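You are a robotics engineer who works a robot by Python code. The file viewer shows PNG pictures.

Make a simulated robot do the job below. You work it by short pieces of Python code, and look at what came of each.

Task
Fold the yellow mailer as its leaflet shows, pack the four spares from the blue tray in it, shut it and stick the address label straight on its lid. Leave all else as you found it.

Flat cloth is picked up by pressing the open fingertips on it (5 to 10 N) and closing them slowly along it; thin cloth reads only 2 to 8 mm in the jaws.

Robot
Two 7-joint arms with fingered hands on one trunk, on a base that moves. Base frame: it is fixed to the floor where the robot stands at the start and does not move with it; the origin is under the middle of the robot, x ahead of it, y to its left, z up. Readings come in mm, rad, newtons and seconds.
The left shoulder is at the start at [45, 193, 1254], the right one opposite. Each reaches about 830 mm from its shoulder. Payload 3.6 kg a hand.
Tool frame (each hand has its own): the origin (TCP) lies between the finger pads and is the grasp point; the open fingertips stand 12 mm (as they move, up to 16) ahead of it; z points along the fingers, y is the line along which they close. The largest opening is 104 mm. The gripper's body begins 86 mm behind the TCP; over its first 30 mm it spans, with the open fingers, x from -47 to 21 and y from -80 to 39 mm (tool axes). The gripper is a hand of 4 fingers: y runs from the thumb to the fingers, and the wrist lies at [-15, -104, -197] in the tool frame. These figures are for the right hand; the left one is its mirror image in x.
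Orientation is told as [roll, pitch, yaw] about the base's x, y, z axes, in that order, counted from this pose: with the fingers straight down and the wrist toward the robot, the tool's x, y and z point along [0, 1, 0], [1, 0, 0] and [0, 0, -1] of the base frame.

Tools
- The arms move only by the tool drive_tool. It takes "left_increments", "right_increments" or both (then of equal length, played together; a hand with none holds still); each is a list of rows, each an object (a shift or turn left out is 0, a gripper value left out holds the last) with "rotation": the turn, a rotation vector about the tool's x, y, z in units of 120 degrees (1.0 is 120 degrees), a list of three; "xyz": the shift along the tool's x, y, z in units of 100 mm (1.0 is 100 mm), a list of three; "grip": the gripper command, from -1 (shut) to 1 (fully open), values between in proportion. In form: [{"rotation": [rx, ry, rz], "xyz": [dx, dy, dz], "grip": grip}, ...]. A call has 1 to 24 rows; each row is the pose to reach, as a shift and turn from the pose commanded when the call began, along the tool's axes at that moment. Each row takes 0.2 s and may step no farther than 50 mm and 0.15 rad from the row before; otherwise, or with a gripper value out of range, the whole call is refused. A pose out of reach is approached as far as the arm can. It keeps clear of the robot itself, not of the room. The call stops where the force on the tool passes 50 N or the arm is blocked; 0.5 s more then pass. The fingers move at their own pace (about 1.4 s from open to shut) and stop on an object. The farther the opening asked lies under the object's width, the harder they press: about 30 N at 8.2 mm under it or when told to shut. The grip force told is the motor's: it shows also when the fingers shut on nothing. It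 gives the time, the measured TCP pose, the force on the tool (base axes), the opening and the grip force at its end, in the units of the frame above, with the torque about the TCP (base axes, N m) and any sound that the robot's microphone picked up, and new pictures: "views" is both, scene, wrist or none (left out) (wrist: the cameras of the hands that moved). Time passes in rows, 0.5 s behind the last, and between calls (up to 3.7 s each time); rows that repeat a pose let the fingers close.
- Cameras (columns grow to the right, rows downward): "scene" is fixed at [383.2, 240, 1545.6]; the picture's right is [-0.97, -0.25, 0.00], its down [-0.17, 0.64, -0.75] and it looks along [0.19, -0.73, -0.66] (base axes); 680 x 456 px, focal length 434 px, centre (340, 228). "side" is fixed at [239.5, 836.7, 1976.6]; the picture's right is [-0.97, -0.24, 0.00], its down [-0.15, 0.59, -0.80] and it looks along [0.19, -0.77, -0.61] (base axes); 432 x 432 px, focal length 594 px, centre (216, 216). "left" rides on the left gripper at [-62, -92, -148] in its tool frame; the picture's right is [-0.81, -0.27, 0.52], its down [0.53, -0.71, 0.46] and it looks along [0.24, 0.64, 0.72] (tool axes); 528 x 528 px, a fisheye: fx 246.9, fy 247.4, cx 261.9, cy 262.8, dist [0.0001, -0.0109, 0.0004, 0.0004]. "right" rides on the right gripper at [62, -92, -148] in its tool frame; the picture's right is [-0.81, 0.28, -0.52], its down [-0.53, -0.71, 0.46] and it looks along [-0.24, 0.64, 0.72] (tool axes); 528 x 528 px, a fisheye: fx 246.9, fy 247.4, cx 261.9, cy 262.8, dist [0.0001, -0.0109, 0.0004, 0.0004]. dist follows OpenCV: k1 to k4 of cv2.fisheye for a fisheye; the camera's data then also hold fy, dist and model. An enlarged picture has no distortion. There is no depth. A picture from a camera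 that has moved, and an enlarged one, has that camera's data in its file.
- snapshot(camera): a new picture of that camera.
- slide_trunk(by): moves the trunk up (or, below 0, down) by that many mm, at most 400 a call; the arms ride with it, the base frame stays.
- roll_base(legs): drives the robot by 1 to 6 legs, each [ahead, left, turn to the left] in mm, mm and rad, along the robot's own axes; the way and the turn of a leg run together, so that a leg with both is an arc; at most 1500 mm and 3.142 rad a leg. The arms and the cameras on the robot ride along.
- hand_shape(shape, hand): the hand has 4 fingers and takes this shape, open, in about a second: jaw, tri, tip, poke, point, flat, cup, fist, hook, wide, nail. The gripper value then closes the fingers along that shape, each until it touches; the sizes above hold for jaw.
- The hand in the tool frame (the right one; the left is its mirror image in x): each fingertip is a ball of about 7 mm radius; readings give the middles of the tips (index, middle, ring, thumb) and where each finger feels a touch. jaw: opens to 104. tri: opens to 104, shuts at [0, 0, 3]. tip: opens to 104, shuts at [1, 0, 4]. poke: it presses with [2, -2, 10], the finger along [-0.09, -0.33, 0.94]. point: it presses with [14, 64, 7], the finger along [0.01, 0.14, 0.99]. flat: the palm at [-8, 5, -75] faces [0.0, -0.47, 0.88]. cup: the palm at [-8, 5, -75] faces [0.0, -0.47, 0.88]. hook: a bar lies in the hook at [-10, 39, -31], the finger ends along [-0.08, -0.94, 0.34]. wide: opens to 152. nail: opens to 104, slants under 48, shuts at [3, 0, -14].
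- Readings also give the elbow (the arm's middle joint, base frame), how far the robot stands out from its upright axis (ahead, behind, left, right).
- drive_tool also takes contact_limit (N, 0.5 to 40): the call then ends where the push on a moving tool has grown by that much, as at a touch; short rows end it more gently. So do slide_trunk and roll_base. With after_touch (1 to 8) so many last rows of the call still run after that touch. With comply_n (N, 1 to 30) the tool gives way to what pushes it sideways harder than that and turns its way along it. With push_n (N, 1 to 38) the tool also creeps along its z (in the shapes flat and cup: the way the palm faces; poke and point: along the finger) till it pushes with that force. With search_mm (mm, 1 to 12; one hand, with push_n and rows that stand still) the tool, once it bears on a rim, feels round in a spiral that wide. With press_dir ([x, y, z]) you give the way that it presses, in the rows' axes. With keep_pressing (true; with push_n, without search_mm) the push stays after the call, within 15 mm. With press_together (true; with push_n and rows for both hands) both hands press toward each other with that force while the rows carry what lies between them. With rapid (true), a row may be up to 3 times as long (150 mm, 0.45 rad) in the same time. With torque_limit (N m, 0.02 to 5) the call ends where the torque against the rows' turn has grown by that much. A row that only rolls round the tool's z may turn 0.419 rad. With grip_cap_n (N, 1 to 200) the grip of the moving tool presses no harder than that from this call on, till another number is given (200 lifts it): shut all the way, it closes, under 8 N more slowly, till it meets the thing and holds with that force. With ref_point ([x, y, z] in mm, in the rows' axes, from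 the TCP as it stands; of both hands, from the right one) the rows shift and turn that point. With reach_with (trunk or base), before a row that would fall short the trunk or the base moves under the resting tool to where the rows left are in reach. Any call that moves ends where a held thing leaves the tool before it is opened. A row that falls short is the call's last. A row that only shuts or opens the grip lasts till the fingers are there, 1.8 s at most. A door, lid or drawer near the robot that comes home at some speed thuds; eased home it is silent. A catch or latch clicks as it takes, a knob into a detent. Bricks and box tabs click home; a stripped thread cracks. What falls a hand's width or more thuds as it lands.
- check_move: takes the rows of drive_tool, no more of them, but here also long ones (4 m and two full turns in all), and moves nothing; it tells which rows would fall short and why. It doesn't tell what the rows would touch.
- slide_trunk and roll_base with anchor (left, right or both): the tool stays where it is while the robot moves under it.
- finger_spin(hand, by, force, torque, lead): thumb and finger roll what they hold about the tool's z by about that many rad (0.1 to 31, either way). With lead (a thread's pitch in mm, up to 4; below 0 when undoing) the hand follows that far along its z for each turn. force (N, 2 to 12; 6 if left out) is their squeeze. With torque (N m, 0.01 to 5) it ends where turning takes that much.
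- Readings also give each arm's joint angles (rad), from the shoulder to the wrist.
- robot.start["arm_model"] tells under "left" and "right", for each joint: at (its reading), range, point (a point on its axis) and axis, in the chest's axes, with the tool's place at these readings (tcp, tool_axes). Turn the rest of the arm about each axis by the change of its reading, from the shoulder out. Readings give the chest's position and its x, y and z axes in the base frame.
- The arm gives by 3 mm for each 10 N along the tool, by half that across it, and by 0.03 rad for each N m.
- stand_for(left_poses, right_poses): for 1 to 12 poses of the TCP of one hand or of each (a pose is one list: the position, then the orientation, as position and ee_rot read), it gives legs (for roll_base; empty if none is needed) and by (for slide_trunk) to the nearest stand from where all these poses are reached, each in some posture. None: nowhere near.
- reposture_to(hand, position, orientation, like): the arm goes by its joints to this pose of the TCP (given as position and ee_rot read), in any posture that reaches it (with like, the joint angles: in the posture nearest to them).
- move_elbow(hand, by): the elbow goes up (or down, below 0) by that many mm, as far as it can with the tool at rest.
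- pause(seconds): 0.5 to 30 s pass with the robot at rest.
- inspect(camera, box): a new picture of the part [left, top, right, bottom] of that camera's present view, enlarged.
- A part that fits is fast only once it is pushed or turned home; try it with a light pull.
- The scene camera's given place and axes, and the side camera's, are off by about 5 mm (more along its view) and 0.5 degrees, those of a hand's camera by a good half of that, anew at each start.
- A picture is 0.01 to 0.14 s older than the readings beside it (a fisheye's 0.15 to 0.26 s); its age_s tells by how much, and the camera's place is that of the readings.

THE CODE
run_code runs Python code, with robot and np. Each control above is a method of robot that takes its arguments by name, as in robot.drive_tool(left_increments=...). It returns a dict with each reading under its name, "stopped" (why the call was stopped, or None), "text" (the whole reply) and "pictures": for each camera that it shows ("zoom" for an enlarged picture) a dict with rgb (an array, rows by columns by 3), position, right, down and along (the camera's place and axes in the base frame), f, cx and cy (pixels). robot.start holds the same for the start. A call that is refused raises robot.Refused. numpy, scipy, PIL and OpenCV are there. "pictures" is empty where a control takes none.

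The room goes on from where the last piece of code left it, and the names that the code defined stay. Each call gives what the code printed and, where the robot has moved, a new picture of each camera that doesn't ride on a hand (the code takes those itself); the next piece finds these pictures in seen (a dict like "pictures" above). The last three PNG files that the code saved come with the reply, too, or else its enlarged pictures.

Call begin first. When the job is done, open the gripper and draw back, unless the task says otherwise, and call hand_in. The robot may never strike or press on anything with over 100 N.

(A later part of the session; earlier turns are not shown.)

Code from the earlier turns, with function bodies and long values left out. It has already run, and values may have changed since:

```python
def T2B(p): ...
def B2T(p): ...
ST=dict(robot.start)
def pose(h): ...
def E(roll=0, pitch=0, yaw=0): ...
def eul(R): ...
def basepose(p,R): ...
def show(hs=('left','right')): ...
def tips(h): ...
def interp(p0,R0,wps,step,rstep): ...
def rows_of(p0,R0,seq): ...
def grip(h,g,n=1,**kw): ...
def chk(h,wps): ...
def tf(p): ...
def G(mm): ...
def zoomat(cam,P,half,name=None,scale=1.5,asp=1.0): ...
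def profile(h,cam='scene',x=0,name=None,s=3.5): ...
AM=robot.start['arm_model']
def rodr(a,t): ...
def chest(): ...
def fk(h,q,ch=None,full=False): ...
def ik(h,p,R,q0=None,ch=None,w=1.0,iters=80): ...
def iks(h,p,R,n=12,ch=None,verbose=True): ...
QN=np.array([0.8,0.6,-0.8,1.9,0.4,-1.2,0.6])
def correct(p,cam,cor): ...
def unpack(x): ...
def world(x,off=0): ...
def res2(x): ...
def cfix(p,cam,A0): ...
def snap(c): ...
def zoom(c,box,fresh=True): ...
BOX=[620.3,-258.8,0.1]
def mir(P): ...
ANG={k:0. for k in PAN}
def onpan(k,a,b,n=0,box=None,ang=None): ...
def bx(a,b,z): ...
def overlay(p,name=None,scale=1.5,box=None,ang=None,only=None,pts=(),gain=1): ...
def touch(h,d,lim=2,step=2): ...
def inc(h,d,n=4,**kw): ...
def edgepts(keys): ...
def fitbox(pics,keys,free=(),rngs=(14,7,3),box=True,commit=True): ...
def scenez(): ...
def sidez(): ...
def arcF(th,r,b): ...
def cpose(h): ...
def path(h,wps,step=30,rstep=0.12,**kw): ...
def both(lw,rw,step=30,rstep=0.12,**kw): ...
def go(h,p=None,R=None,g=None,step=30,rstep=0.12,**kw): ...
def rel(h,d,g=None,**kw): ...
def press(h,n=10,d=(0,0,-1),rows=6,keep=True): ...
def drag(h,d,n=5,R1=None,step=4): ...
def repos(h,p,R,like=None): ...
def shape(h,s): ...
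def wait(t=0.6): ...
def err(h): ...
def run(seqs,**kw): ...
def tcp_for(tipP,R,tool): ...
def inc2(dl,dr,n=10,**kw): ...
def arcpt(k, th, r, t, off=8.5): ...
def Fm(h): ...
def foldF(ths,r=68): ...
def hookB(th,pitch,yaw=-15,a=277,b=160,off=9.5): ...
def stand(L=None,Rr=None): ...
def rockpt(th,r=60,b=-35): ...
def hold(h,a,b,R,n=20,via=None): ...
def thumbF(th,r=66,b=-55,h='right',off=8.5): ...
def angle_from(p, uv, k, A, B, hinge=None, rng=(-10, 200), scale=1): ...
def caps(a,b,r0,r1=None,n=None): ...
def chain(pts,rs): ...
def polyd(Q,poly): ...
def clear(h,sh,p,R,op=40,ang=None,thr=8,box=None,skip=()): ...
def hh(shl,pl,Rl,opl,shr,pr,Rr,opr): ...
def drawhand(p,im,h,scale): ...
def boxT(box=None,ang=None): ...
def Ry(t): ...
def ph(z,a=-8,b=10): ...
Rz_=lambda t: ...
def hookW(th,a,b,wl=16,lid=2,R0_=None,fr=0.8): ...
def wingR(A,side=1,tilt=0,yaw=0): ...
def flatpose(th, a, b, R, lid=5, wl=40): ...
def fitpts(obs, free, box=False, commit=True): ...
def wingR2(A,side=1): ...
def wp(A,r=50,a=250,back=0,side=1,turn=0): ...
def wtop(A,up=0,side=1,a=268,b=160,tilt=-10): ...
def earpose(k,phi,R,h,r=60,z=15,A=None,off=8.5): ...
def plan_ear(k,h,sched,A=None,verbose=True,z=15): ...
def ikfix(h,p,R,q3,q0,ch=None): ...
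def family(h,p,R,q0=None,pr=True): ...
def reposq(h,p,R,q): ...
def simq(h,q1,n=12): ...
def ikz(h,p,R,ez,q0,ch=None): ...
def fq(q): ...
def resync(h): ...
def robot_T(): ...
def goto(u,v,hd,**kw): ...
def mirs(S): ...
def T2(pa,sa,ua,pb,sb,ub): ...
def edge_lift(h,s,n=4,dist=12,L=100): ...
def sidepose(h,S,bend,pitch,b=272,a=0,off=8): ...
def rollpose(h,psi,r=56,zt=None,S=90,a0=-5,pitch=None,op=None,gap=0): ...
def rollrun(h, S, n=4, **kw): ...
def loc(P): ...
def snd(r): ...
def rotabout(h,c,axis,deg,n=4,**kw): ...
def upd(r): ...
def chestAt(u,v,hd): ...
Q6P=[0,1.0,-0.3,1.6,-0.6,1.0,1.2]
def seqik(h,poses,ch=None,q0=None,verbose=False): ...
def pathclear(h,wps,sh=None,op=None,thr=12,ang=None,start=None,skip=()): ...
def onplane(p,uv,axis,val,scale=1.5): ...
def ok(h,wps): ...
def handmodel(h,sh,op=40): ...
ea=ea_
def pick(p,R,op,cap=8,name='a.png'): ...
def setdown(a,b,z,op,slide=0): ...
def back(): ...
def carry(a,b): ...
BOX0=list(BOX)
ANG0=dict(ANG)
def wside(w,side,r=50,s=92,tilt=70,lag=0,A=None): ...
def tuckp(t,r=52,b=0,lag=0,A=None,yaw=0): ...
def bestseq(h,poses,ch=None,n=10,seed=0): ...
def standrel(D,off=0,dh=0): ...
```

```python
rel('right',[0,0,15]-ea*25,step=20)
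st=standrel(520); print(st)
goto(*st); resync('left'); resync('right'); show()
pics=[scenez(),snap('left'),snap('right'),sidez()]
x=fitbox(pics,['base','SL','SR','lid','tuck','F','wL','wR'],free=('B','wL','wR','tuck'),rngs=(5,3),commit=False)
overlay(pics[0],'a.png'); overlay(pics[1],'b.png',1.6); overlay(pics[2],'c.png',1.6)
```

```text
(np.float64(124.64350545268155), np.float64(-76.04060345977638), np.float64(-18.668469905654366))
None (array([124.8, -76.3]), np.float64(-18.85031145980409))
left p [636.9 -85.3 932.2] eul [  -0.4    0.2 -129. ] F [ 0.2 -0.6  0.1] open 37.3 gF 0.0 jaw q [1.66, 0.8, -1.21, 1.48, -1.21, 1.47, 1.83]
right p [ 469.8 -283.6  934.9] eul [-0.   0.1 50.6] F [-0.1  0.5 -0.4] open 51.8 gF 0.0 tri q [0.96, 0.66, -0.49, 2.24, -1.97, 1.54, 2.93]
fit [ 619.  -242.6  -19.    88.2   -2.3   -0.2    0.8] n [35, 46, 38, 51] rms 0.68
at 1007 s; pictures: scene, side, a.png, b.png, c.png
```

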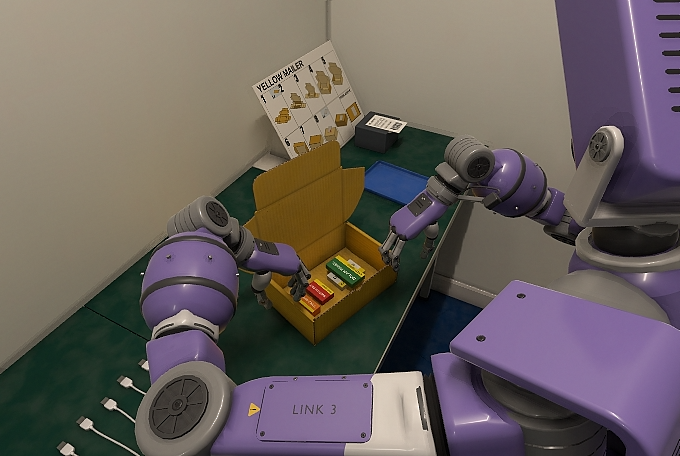

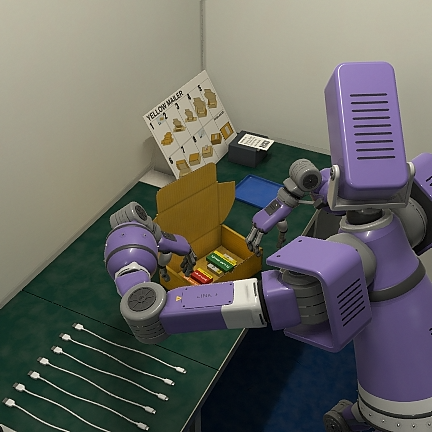

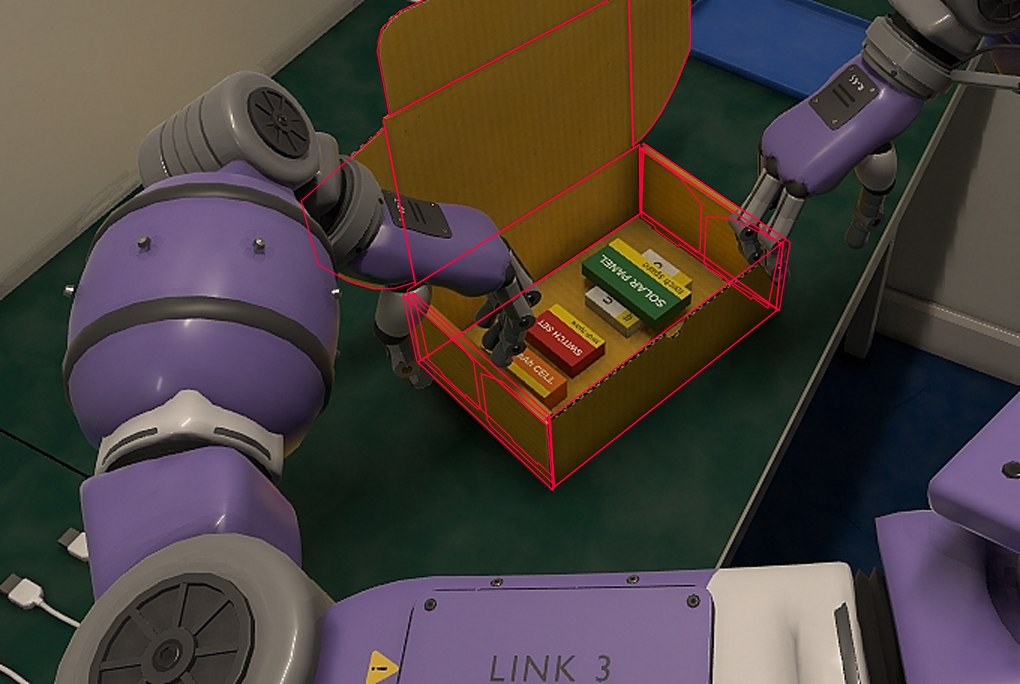

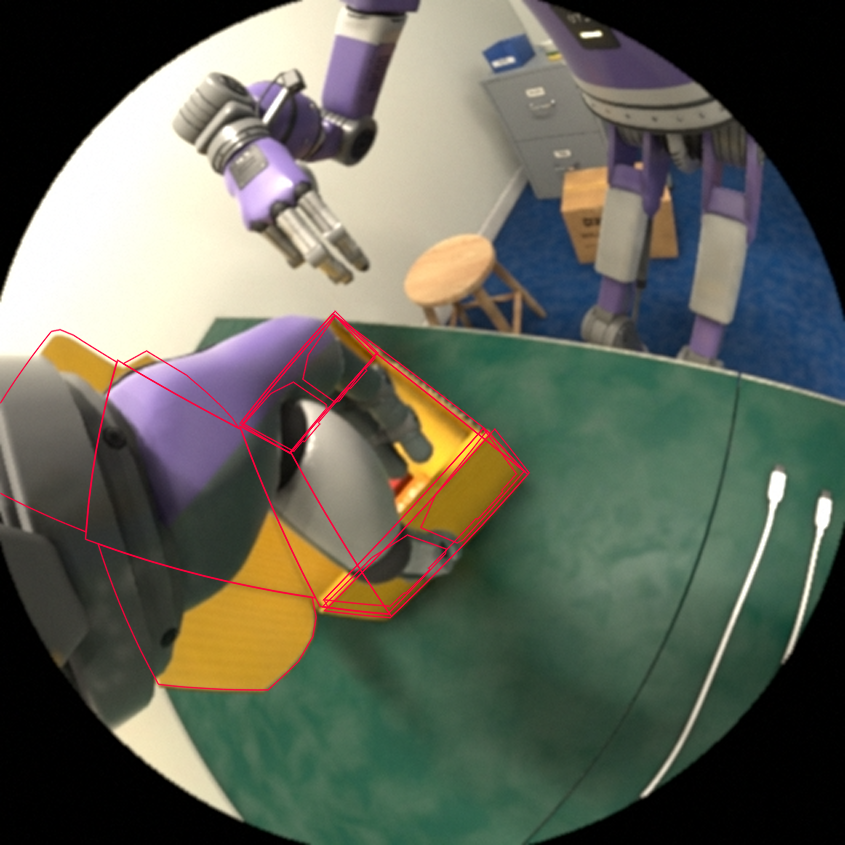

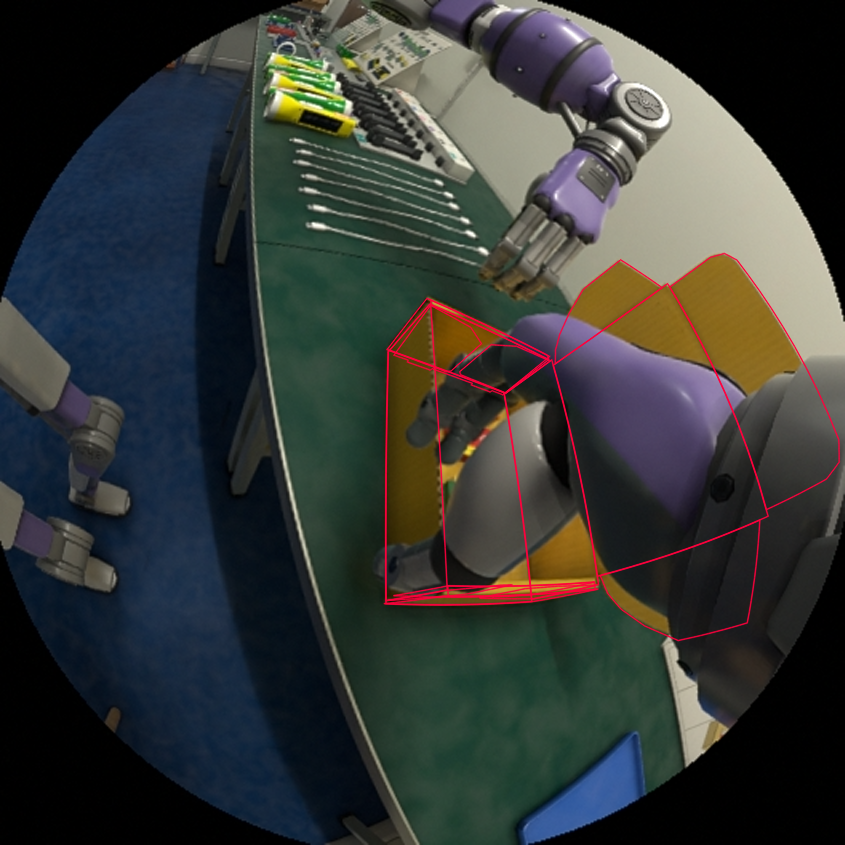

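```python
BOX[:]=x[:3]; ANG.update(B=x[3],wL=x[4],wR=x[5],tuck=x[6])
ea=ea_=boxT()['base'][0][:,0]; eb=eb_=boxT()['base'][0][:,1]
shape('right','jaw'); grip('right',G(30))
Rr=E(0,0,90+BOX[2]); w=[(bx(-12,-119.5,120),Rr),(bx(-10,-119.5,42),Rr)]
if ok('right',w):
    print(pathclear('right',w,op=30)); path('right',w,step=20); grip('right',-1,n=3,grip_cap_n=15)
    press('right',7,rows=5); show('right')
WL=[wside(w_,1,r=50,s=95,tilt=92,lag=-8+0.27*w_) for w_ in np.r_[ANG['wL'],np.arange(10,109,10),108]]
p,R=WL[0]; pre=(p-R[:,2]*48,R)
n,m,qs=bestseq('left',[pre]+WL,n=8); print(n,m,[fq(q) for q in qs[::4]])
for (p,R),w_ in zip(WL[::2],np.r_[0,20,40,60,80,100]): print(w_,clear('left','jaw',p,R,4,ang={'wL':w_},skip=('wL',),thr=15),hh('jaw',p,R,4,'jaw',*pose('right'),8))
p0,R0=cpose('left'); w=[(p0+eb*90+[0,0,25],R0),pre]; print(ok('left',w+WL),pathclear('left',w+WL[:1],op=40))
```

```text
{'itip-TR': 10, 'itip-IR': 9, 'ttip-SR': 9, 'ttip-TR': 9, 'index-eFR': 7, 'index-TR': 10, 'index-IR': 9, 'itip-eFR': 7, 'mid-eFR': 9, 'mid-IR': 12}
right p [ 570.8 -351.4  843.2] eul [-0.1 -0.2 70.8] F [-0.7  0.7  7.6] open 2.2 gF 15.0 jaw q [1.15, 0.51, -0.61, 1.45, -1.8, 1.49, 2.08]
13 0.4 [[1.58, 1.01, -1.68, 1.26, 0.62, 0.73, 2.34], [1.01, 1.03, -1.03, 1.84, 2.03, 0.39, 0.63], [0.68, 0.62, -0.75, 2.06, 2.33, 1.01, -0.21], [0.61, -0.0, -0.62, 1.82, 1.8, 1.26, -0.41]]
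0 {} 239
20 {} 231
40 {} 220
60 {} 205
80 {} 185
100 {} 139
True {}
at 1015 s; pictures: scene, side
```

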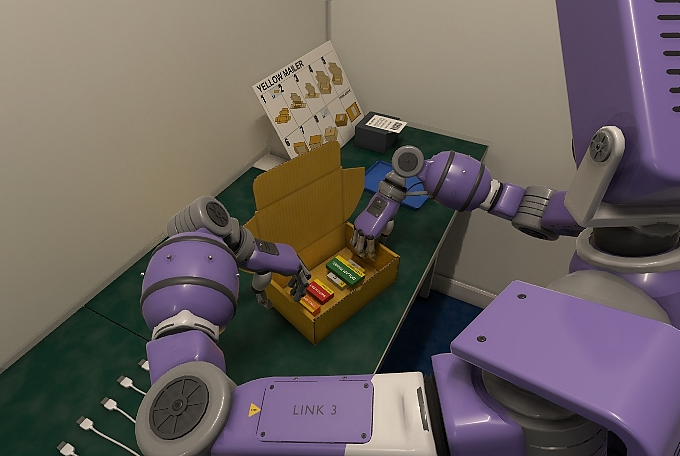

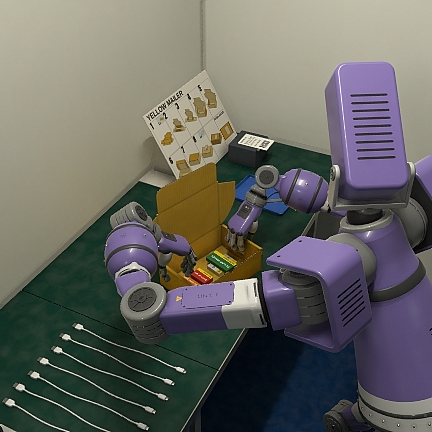

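```python
path('left',w,step=25); show('left')
pics=[scenez(),snap('left'),snap('right'),sidez()]
x=fitbox(pics,['base','SL','SR','lid','tuck','F','wL','wR'],free=('B','wL'),rngs=(5,3),commit=True)
WS=np.r_[ANG['wL'],np.arange(10,109,10),108]
WL=[wside(w_,1,r=50,s=95,tilt=92,lag=-8+0.27*w_) for w_ in WS]
print(ok('left',WL))
go('left',*WL[0],step=12); show('left'); print(ST['left_elbow'])
overlay(zoomat('left',WL[0][0],70),'a.png',scale=1.2)
```

```text
left p [767.3 -70.7 974.1] eul [-91.9   3.  -12.9] F [-1.2  0.7  1.4] open 37.3 gF 0.1 jaw q [1.09, 0.91, -0.84, 1.25, -0.17, 0.66, 2.83]
fit [ 616.2 -241.8  -18.8   87.6   -2.7] n [44, 31, 53, 57] rms 1.42
True
left p [ 753.6 -114.8  975. ] eul [-91.7   3.4 -13. ] F [-0.2  0.8  0.5] open 37.3 gF 0.0 jaw q [1.13, 0.89, -0.92, 1.36, -0.13, 0.52, 2.8]
[503.2, 144.3, 1035.1]
at 1022 s; pictures: scene, side, a.png
```

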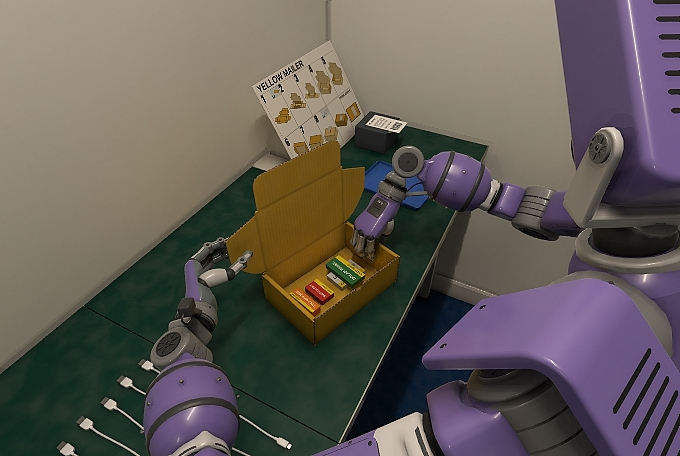

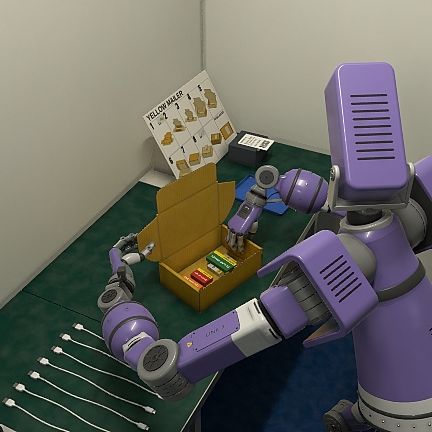

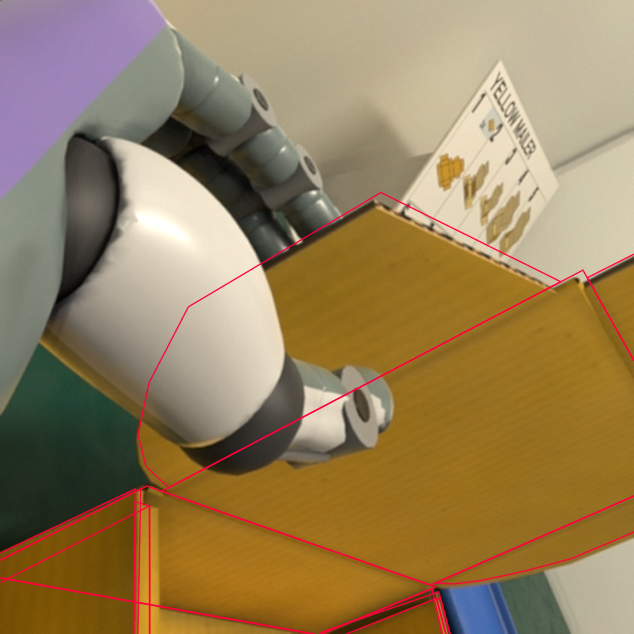

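```python
x=fitbox([scenez(),snap('right'),sidez()],['base','SL','SR','lid','tuck','F','wL','wR'],free=('B',),rngs=(5,3),commit=True)
WL=[wside(w_,1,r=50,s=95,tilt=92,lag=-8+0.27*w_) for w_ in WS]
go('left',*WL[0],step=3)
grip('left',-1,n=2,grip_cap_n=14); show('left'); print(ST['left_touch'])
for i,j in ((1,4),(4,7)):
    r=path('left',WL[i:j],step=5,rstep=0.06,contact_limit=14); show(); print(ST['left_touch'])
    if r['stopped']: break
ANG['wL']=60
ZS=scenez(); overlay(ZS,'a.png'); overlay(snap('left'),'b.png',1.5)
```

```text
fit [ 615.9 -241.7  -18.8   87.4] n [38, 53, 54] rms 1.26
left p [ 753.9 -116.5  977. ] eul [-91.8   3.4 -13.1] F [ 0.3 -1.4  0.9] open 0.3 gF 13.7 jaw q [1.13, 0.89, -0.92, 1.36, -0.13, 0.52, 2.8]
[[-5.7, 0.3, 2.6], [11.0, -0.2, 3.8], [26.8, -0.5, -0.1], [-0.6, -3.7, 3.2]]
left p [ 728.2 -112.3  977.5] eul [-90.2   3.   11.2] F [3.5 1.2 0.1] open 0.0 gF 14.0 jaw q [0.63, 0.78, -0.44, 1.85, -0.09, -0.15, 2.48]
right p [ 570.5 -351.7  840.3] eul [-0.2 -0.3 70.8] F [-2.5  0.2  7.7] open 3.0 gF 15.1 jaw q [1.15, 0.51, -0.61, 1.45, -1.8, 1.48, 2.08]
[[-6.1, 0.0, 2.9], [11.6, -0.2, 4.5], [28.4, 1.0, 1.4], [0.6, -2.8, 3.1]]
left p [ 703.  -123.   978.9] eul [-89.4   2.1  33.1] F [ 3.1  2.9 -0.8] open 0.0 gF 14.6 jaw q [0.42, 0.3, -0.24, 2.07, -0.46, -0.54, 2.29]
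right p [ 570.4 -351.9  840.2] eul [-0.2 -0.2 70.8] F [-0.5  0.3  6.3] open 3.0 gF 15.0 jaw q [1.15, 0.51, -0.61, 1.45, -1.8, 1.48, 2.08]
[[-4.5, 0.8, 3.6], [9.3, -0.1, 3.7], [27.9, 0.9, 1.6], [0.2, -3.3, 1.9]]
at 1030 s; pictures: scene, side, a.png, b.png
```

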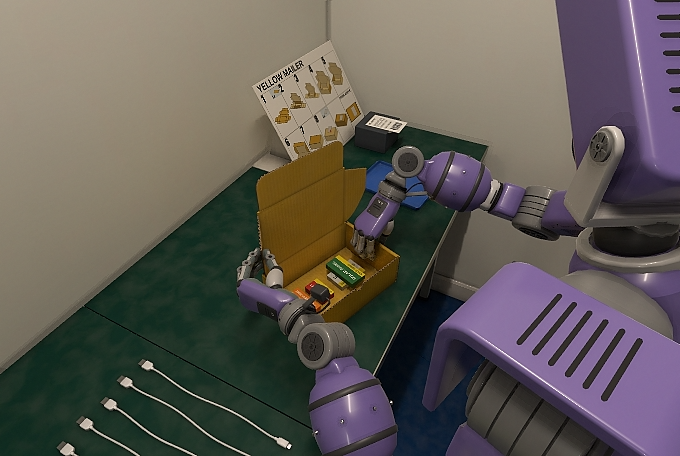

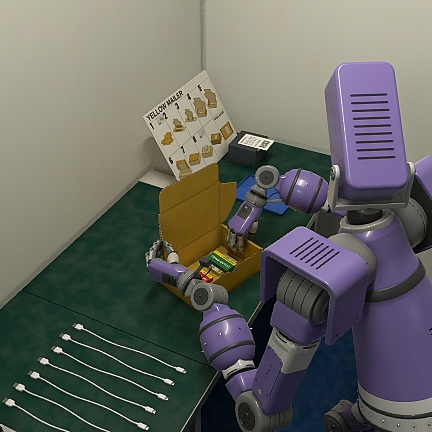

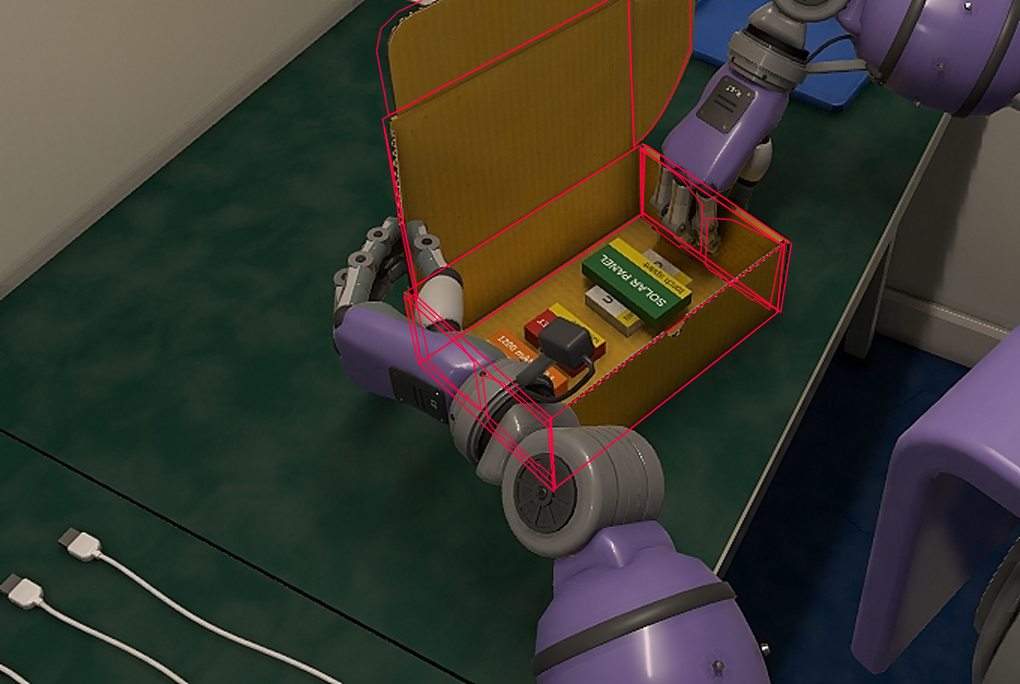

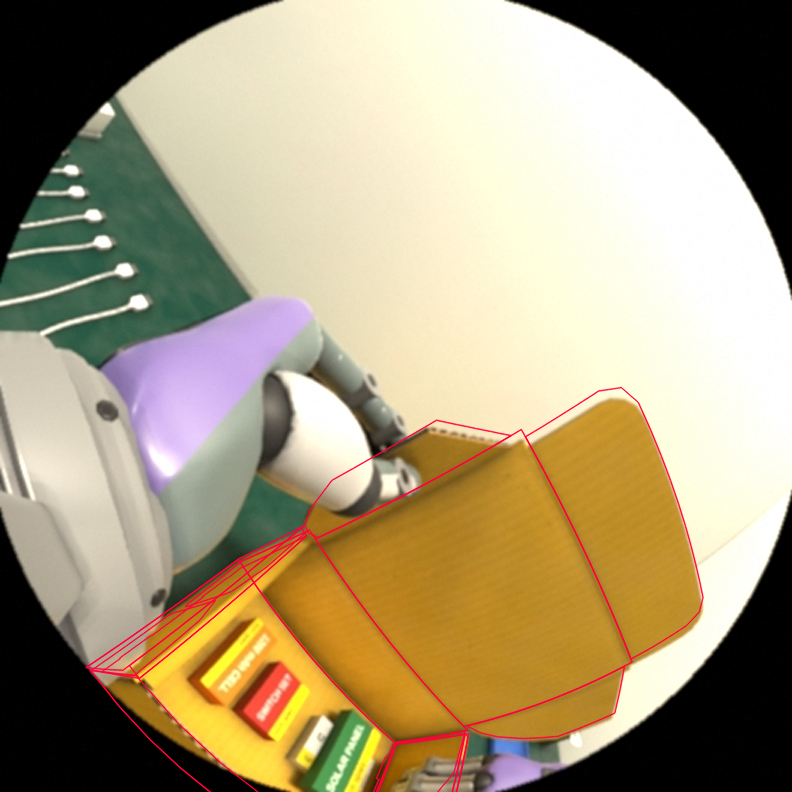

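```python
def elb(h): return B2T(ST[h+'_elbow'])
print(elb('left'))
if ok('left',WL[7:]):
    r=path('left',WL[7:],step=5,rstep=0.06,contact_limit=14); wait(1); show(); print(ST['left_touch'],elb('left'))
    ANG['wL']=108
    overlay(scenez(),'a.png'); overlay(snap('left'),'b.png',1.5); overlay(snap('right'),'c.png',1.5)
```

```text
[291.1 161.7 890.7]
left p [ 686.2 -160.2  980.5] eul [-88.4   0.2  68.1] F [1.2 3.2 1.4] open 0.0 gF 14.0 jaw q [0.6, -0.02, -0.61, 1.84, -1.33, -1.26, 2.7]
right p [ 570.3 -352.   842.6] eul [-0.2 -0.2 70.8] F [-1.4 -1.1  7.9] open 2.6 gF 14.8 jaw q [1.15, 0.51, -0.61, 1.45, -1.8, 1.48, 2.08]
[[-5.9, 0.0, 4.8], [10.4, 0.6, 5.0], [28.2, 0.1, 2.3], [-0.5, -4.5, 2.0]] [305.1  42.6 886.8]
at 1034 s; pictures: scene, side, a.png, b.png, c.png
```

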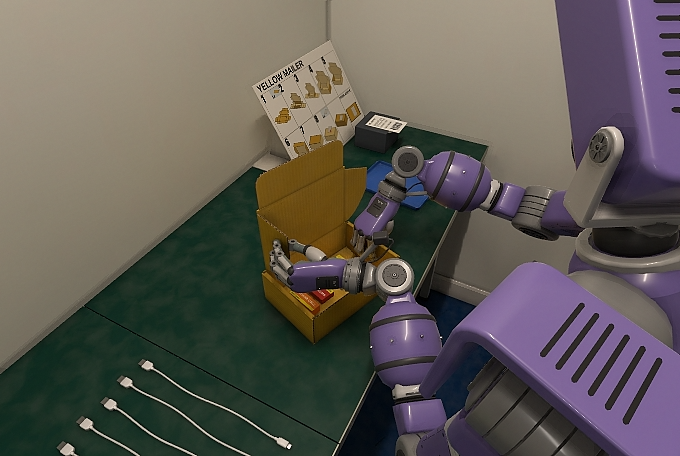

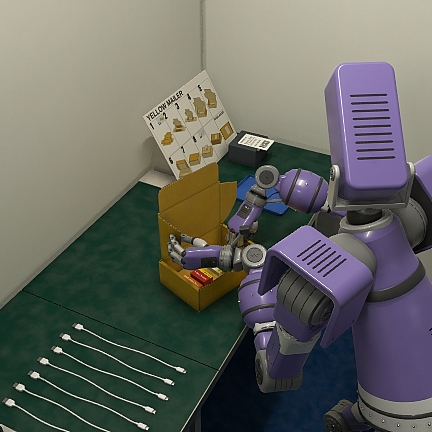

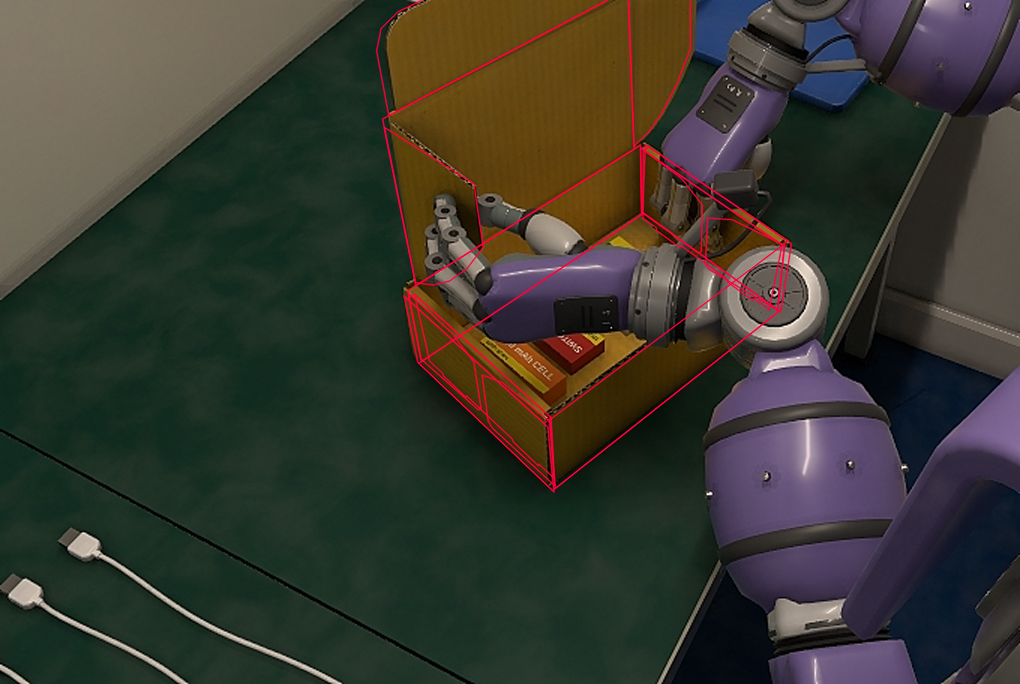

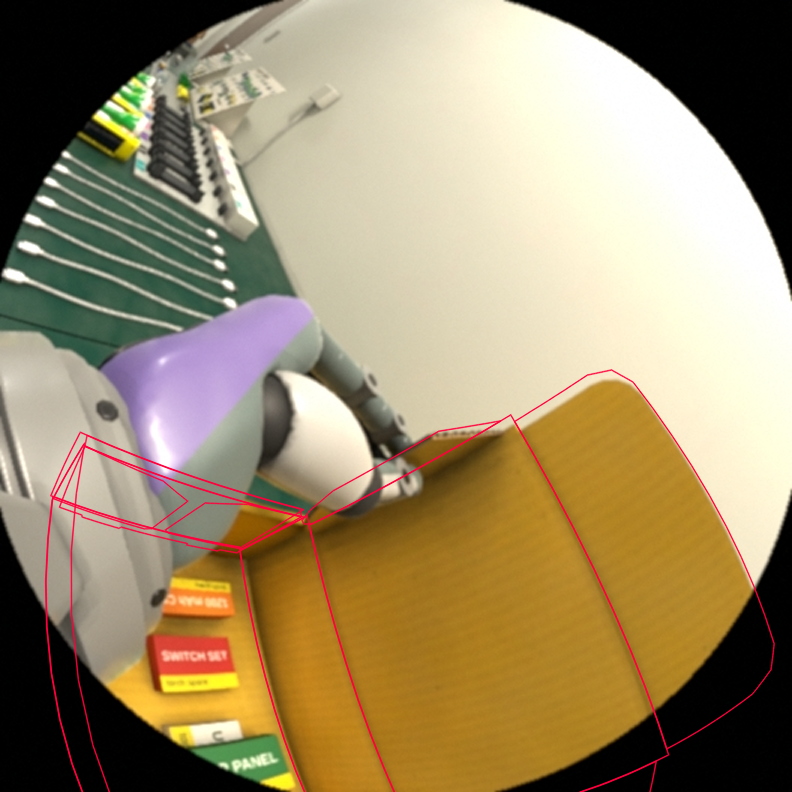

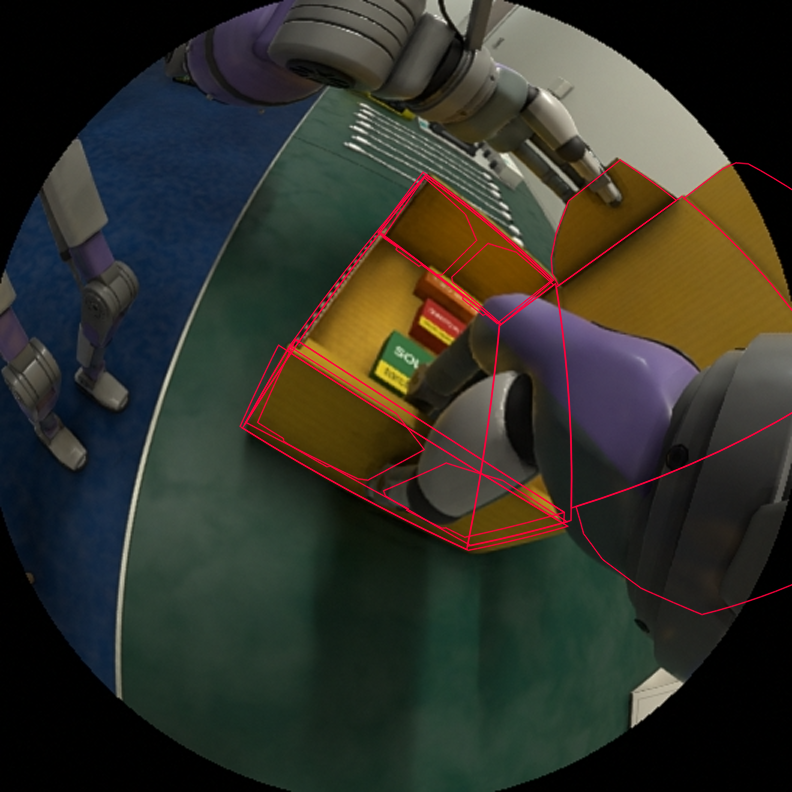

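```python
Wb=[wside(w_,1,r=50,s=95,tilt=92,lag=12) for w_ in (95,82)]
path('left',Wb,step=5,rstep=0.06); show('left')
grip('left',G(44),n=2); wait(1.5); show()
ANG['wL']=78
pics=[scenez(),snap('right'),sidez()]
x=fitbox(pics,['base','SL','SR','lid','tuck','F','wR'],free=('B',),rngs=(5,3),commit=True)
ZS=zoomat('scene',onpan('wL',270,160),70); overlay(ZS,'a.png'); ZR=zoomat('right',onpan('wL',250,150),90); overlay(ZR,'b.png',1.5)
```

```text
left p [ 693.4 -140.3  980.3] eul [-88.8   1.   51. ] F [ 1.7  0.9 -0.9] open 0.0 gF 14.4 jaw q [0.52, 0.25, -0.54, 2.04, -1.0, -1.0, 2.66]
left p [ 690.8 -139.9  980. ] eul [-88.9   1.3  50.9] F [-0.4 -0.2 -0.4] open 42.2 gF 0.0 jaw q [0.52, 0.25, -0.54, 2.04, -1.0, -1.0, 2.66]
right p [ 570.2 -351.8  842.4] eul [-0.1 -0.2 70.9] F [-1.2  0.   7.7] open 2.6 gF 15.3 jaw q [1.15, 0.51, -0.61, 1.45, -1.8, 1.48, 2.08]
fit [ 616.  -241.5  -18.9   88.4] n [35, 47, 47] rms 1.55
at 1040 s; pictures: scene, side, a.png, b.png
```

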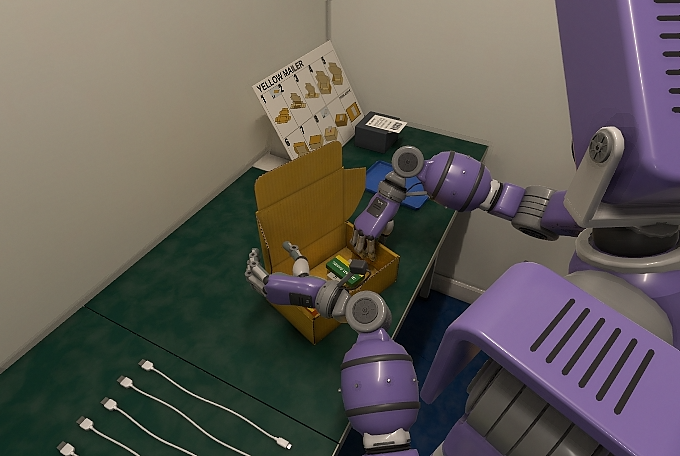

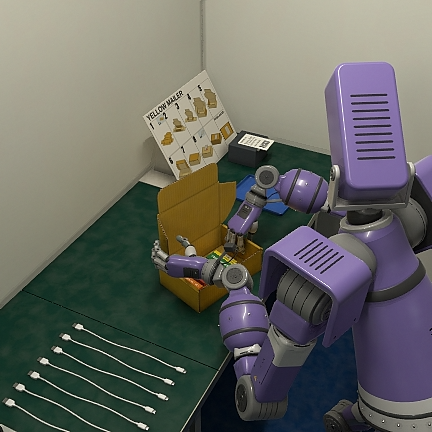

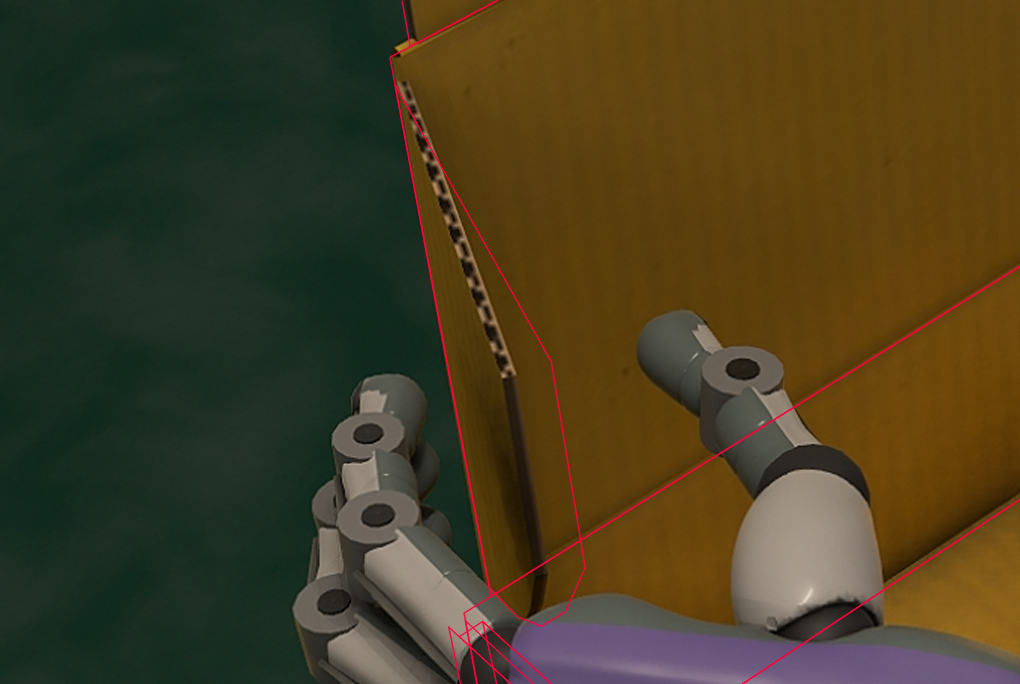

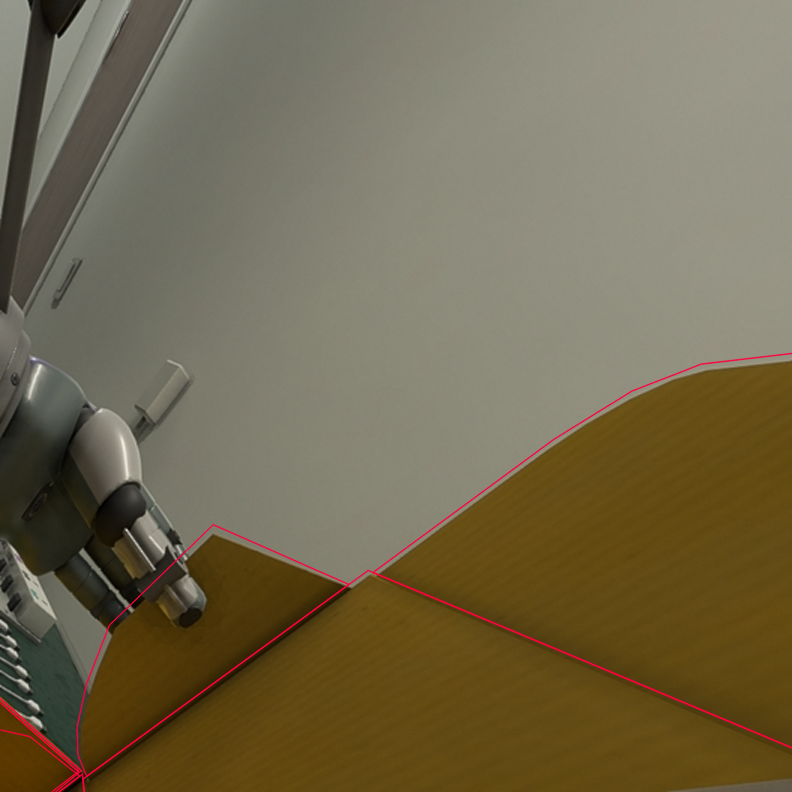

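```python
fitpts([(ZS,(509,376),1.5,'wL',(282,181.5))],['wL'])
p,R=cpose('left'); w=[(p-R[:,2]*50,R),(p-R[:,2]*60+eb*70+[0,0,10],R)]
if ok('left',w): print(pathclear('left',w)); path('left',w,step=15); show('left')
RlH=E(14,0,-90+BOX[2]); pH=bx(-44,119.5,40); pre=pH-RlH[:,2]*85
print(clear('left','jaw',pH,RlH,30,thr=14),clear('left','jaw',pre,RlH,30,thr=14))
w=[(bx(-70,190,165),E(-45,0,-30)),(pre+eb*40,RlH),(pre,RlH),(pH,RlH)]
print(ok('left',w),pathclear('left',w))
n,m,qs=bestseq('left',[(pre,RlH),(pH,RlH)],n=8); print(m,fq(qs[0])); simq('left',qs[0])
```

```text
fit [ 616.  -241.5  -18.9] {'wL': 70.7} max res 0.1
{'index-wL': 8, 'itip-wL': 8, 'mid-wL': 11}
left p [668.9 -36.7 990.1] eul [-88.9   1.4  50.8] F [ 0.2 -0.2 -0.4] open 42.5 gF 0.2 jaw q [0.27, 0.48, -0.32, 2.29, -0.86, -0.93, 2.69]
{'index-F': 5, 'index-eFL': 13, 'index-IL': 10, 'itip-eFL': 13, 'itip-IL': 10, 'mid-IL': 12, 'thumb-SL': 12, 'thumb-TL': 14, 'ttip-eFL': 12, 'ttip-SL': 9} {}
True {'itip-F': 8, 'index-F': 5}
0.47 [1.35, 0.99, -0.99, 2.04, 1.49, -1.08, -0.77]
tcp range [ 593.5 -155.5  891.7] [677.1 -37.2 990.4] {'thumb-wL': 27, 'ttip-wL': 17, 'index-wL': -4, 'itip-wL': -5, 'mid-wL': -9, 'palm-wL': -1, 'ttip-SL': 3, 'ttip-TL': -3, 'ttip-IL': -3, 'itip-lid': 39, 'mid-eBL': 18, 'mid-SL': 15, 'mid-TL': 13, 'mid-IL': 13, 'thumb-eFL': 13, 'thumb-SL': 11, 'thumb-TL': 10, 'thumb-IL': 10, 'ttip-eFL': 2, 'itip-TL': 34, 'itip-IL': 34, 'thumb-F': 16, 'ttip-F': 13, 'mid-eFL': 35, 'index-F': 31, 'index-TL': 40, 'index-IL': 40, 'itip-F': 25, 'itip-eFL': 38, 'itip-SL': 40, 'mid-F': 39}
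at 1042 s; pictures: scene, side
```

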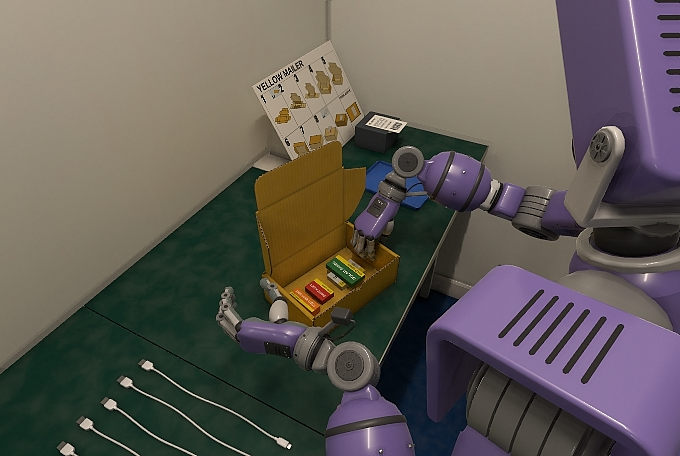

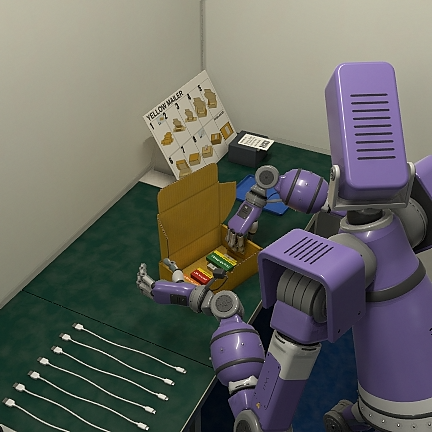

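```python
RlH=E(10,0,-90+BOX[2]); pH=bx(-40,119.5,40); pre=pH-RlH[:,2]*85
w=[(bx(-70,190,165),E(-45,0,-30),G(30)),(pre+eb*40,RlH),(pre,RlH)]
print(pathclear('left',w+[(pH,RlH)],op=30))
if ok('left',w+[(pH,RlH)]):
    path('left',w,step=25); show('left'); print(elb('left'))
    grip('right',G(30),n=2); resync('right'); rel('right',[0,0,85]-ea*15,step=20)
    pics=[scenez(),snap('left'),snap('right'),sidez()]
    x=fitbox(pics,['base','SL','SR','lid','tuck','F','wR'],free=('B','wR'),rngs=(5,3),commit=True)
    pH=bx(-40,119.5,40)
    go('left',pH-RlH[:,2]*60,RlH); go('left',pH,RlH,step=15,contact_limit=4); grip('left',-1,n=3,grip_cap_n=15); press('left',7,rows=5); show()
WSR=np.r_[ANG['wR'],np.arange(10,111,10),113]
WR=[wside(w_,-1,r=50,s=95,tilt=92,lag=-8+0.27*w_) for w_ in WSR]
p,R=WR[0]; pre=(p-R[:,2]*48,R)
p0,R0=cpose('right'); w=[(p0-eb*90+[0,0,30],R0),pre]; print(ok('right',w+WR),pathclear('right',w+WR[:1],op=40))
print([hh('jaw',*pose('left'),8,'jaw',p,R,4) for p,R in WR[6:]])
```

```text
{'ttip-SL': 8, 'ttip-TL': 8, 'index-TL': 11, 'index-IL': 10, 'itip-TL': 11, 'itip-IL': 10, 'thumb-SL': 11, 'thumb-TL': 11, 'index-F': 12}
left p [ 606.  -107.5  926.3] eul [   9.9    0.3 -108.9] F [-0.8  0.1 -1. ] open 28.9 gF 0.1 jaw q [1.17, 0.81, -0.68, 1.93, 1.44, -1.35, -0.82]
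[ 474.5  230.2 1035.4]
fit [ 621.  -244.4  -18.6   89.4    2. ] n [28, 79, 55, 39] rms 1.17
left p [ 621.6 -117.9  840.2] eul [  10.1    0.1 -109.1] F [-2.2 -0.3  5.6] open 4.3 gF 15.1 jaw q [1.07, 0.73, -0.74, 1.74, 1.36, -1.22, -1.01]
right p [ 556.5 -348.2  923. ] eul [ 0.  -0.1 70.8] F [ 0.1 -0.1 -0.1] open 30.4 gF 0.1 jaw q [1.23, 0.56, -0.57, 1.63, -1.73, 1.6, 2.27]
True {'itip-wR': 12}
[210, 199, 176, 147, 116, 84, 74]
at 1061 s; pictures: scene, side, 1424_zoom.png, 1427_zoom.png
```

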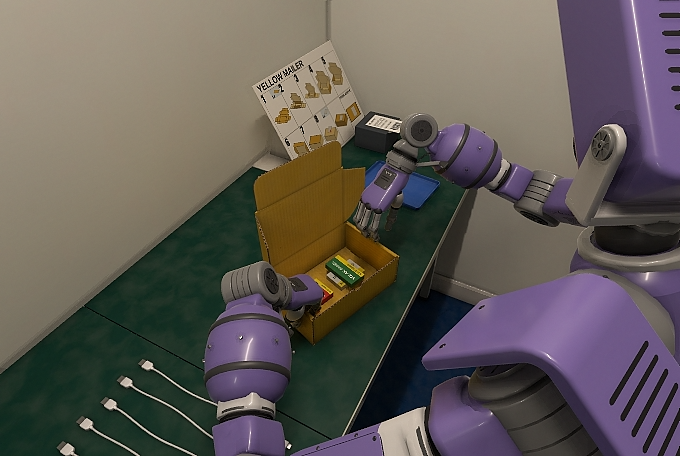

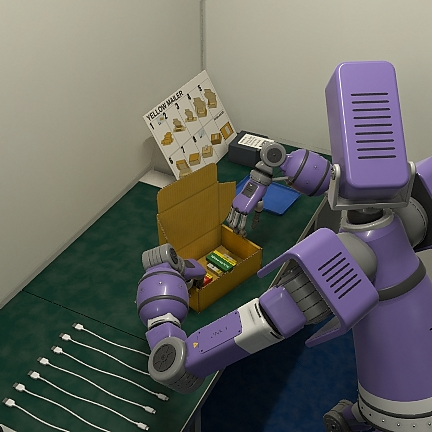

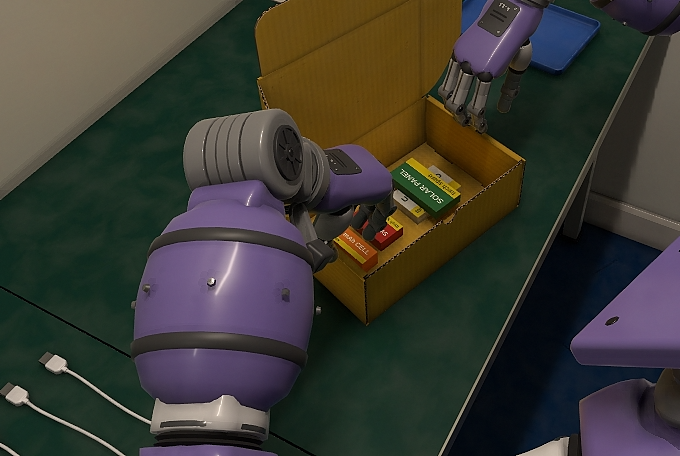

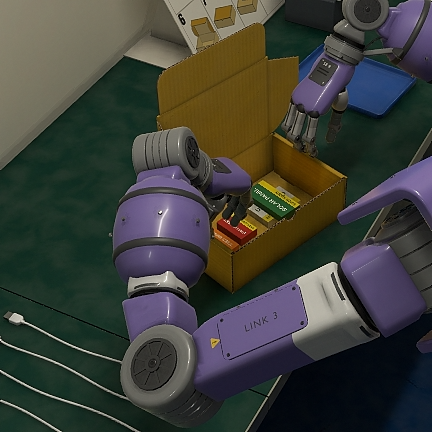

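```python
grip('right',G(40)); path('right',w,step=25); show('right'); print(elb('right'))
pics=[scenez(),sidez()]
x=fitbox(pics,['base','SL','SR','lid','tuck','F','wR'],free=('B','wR'),rngs=(5,3),commit=True)
overlay(pics[0],'a.png'); overlay(snap('right'),'b.png',1.6); overlay(snap('left'),'c.png',1.6)
```

```text
right p [ 623.6 -466.3  974.1] eul [ 91.6   1.7 -27.7] F [ 0.3  0.1 -0.2] open 39.2 gF 0.1 jaw q [0.89, 0.82, -0.5, 1.37, -0.54, 0.6, 3.03]
[ 156.3 -525.2  999.4]
fit [ 620.1 -242.6  -19.1   89.     0.8] n [46, 60] rms 0.66
at 1067 s; pictures: scene, side, a.png, b.png, c.png
```

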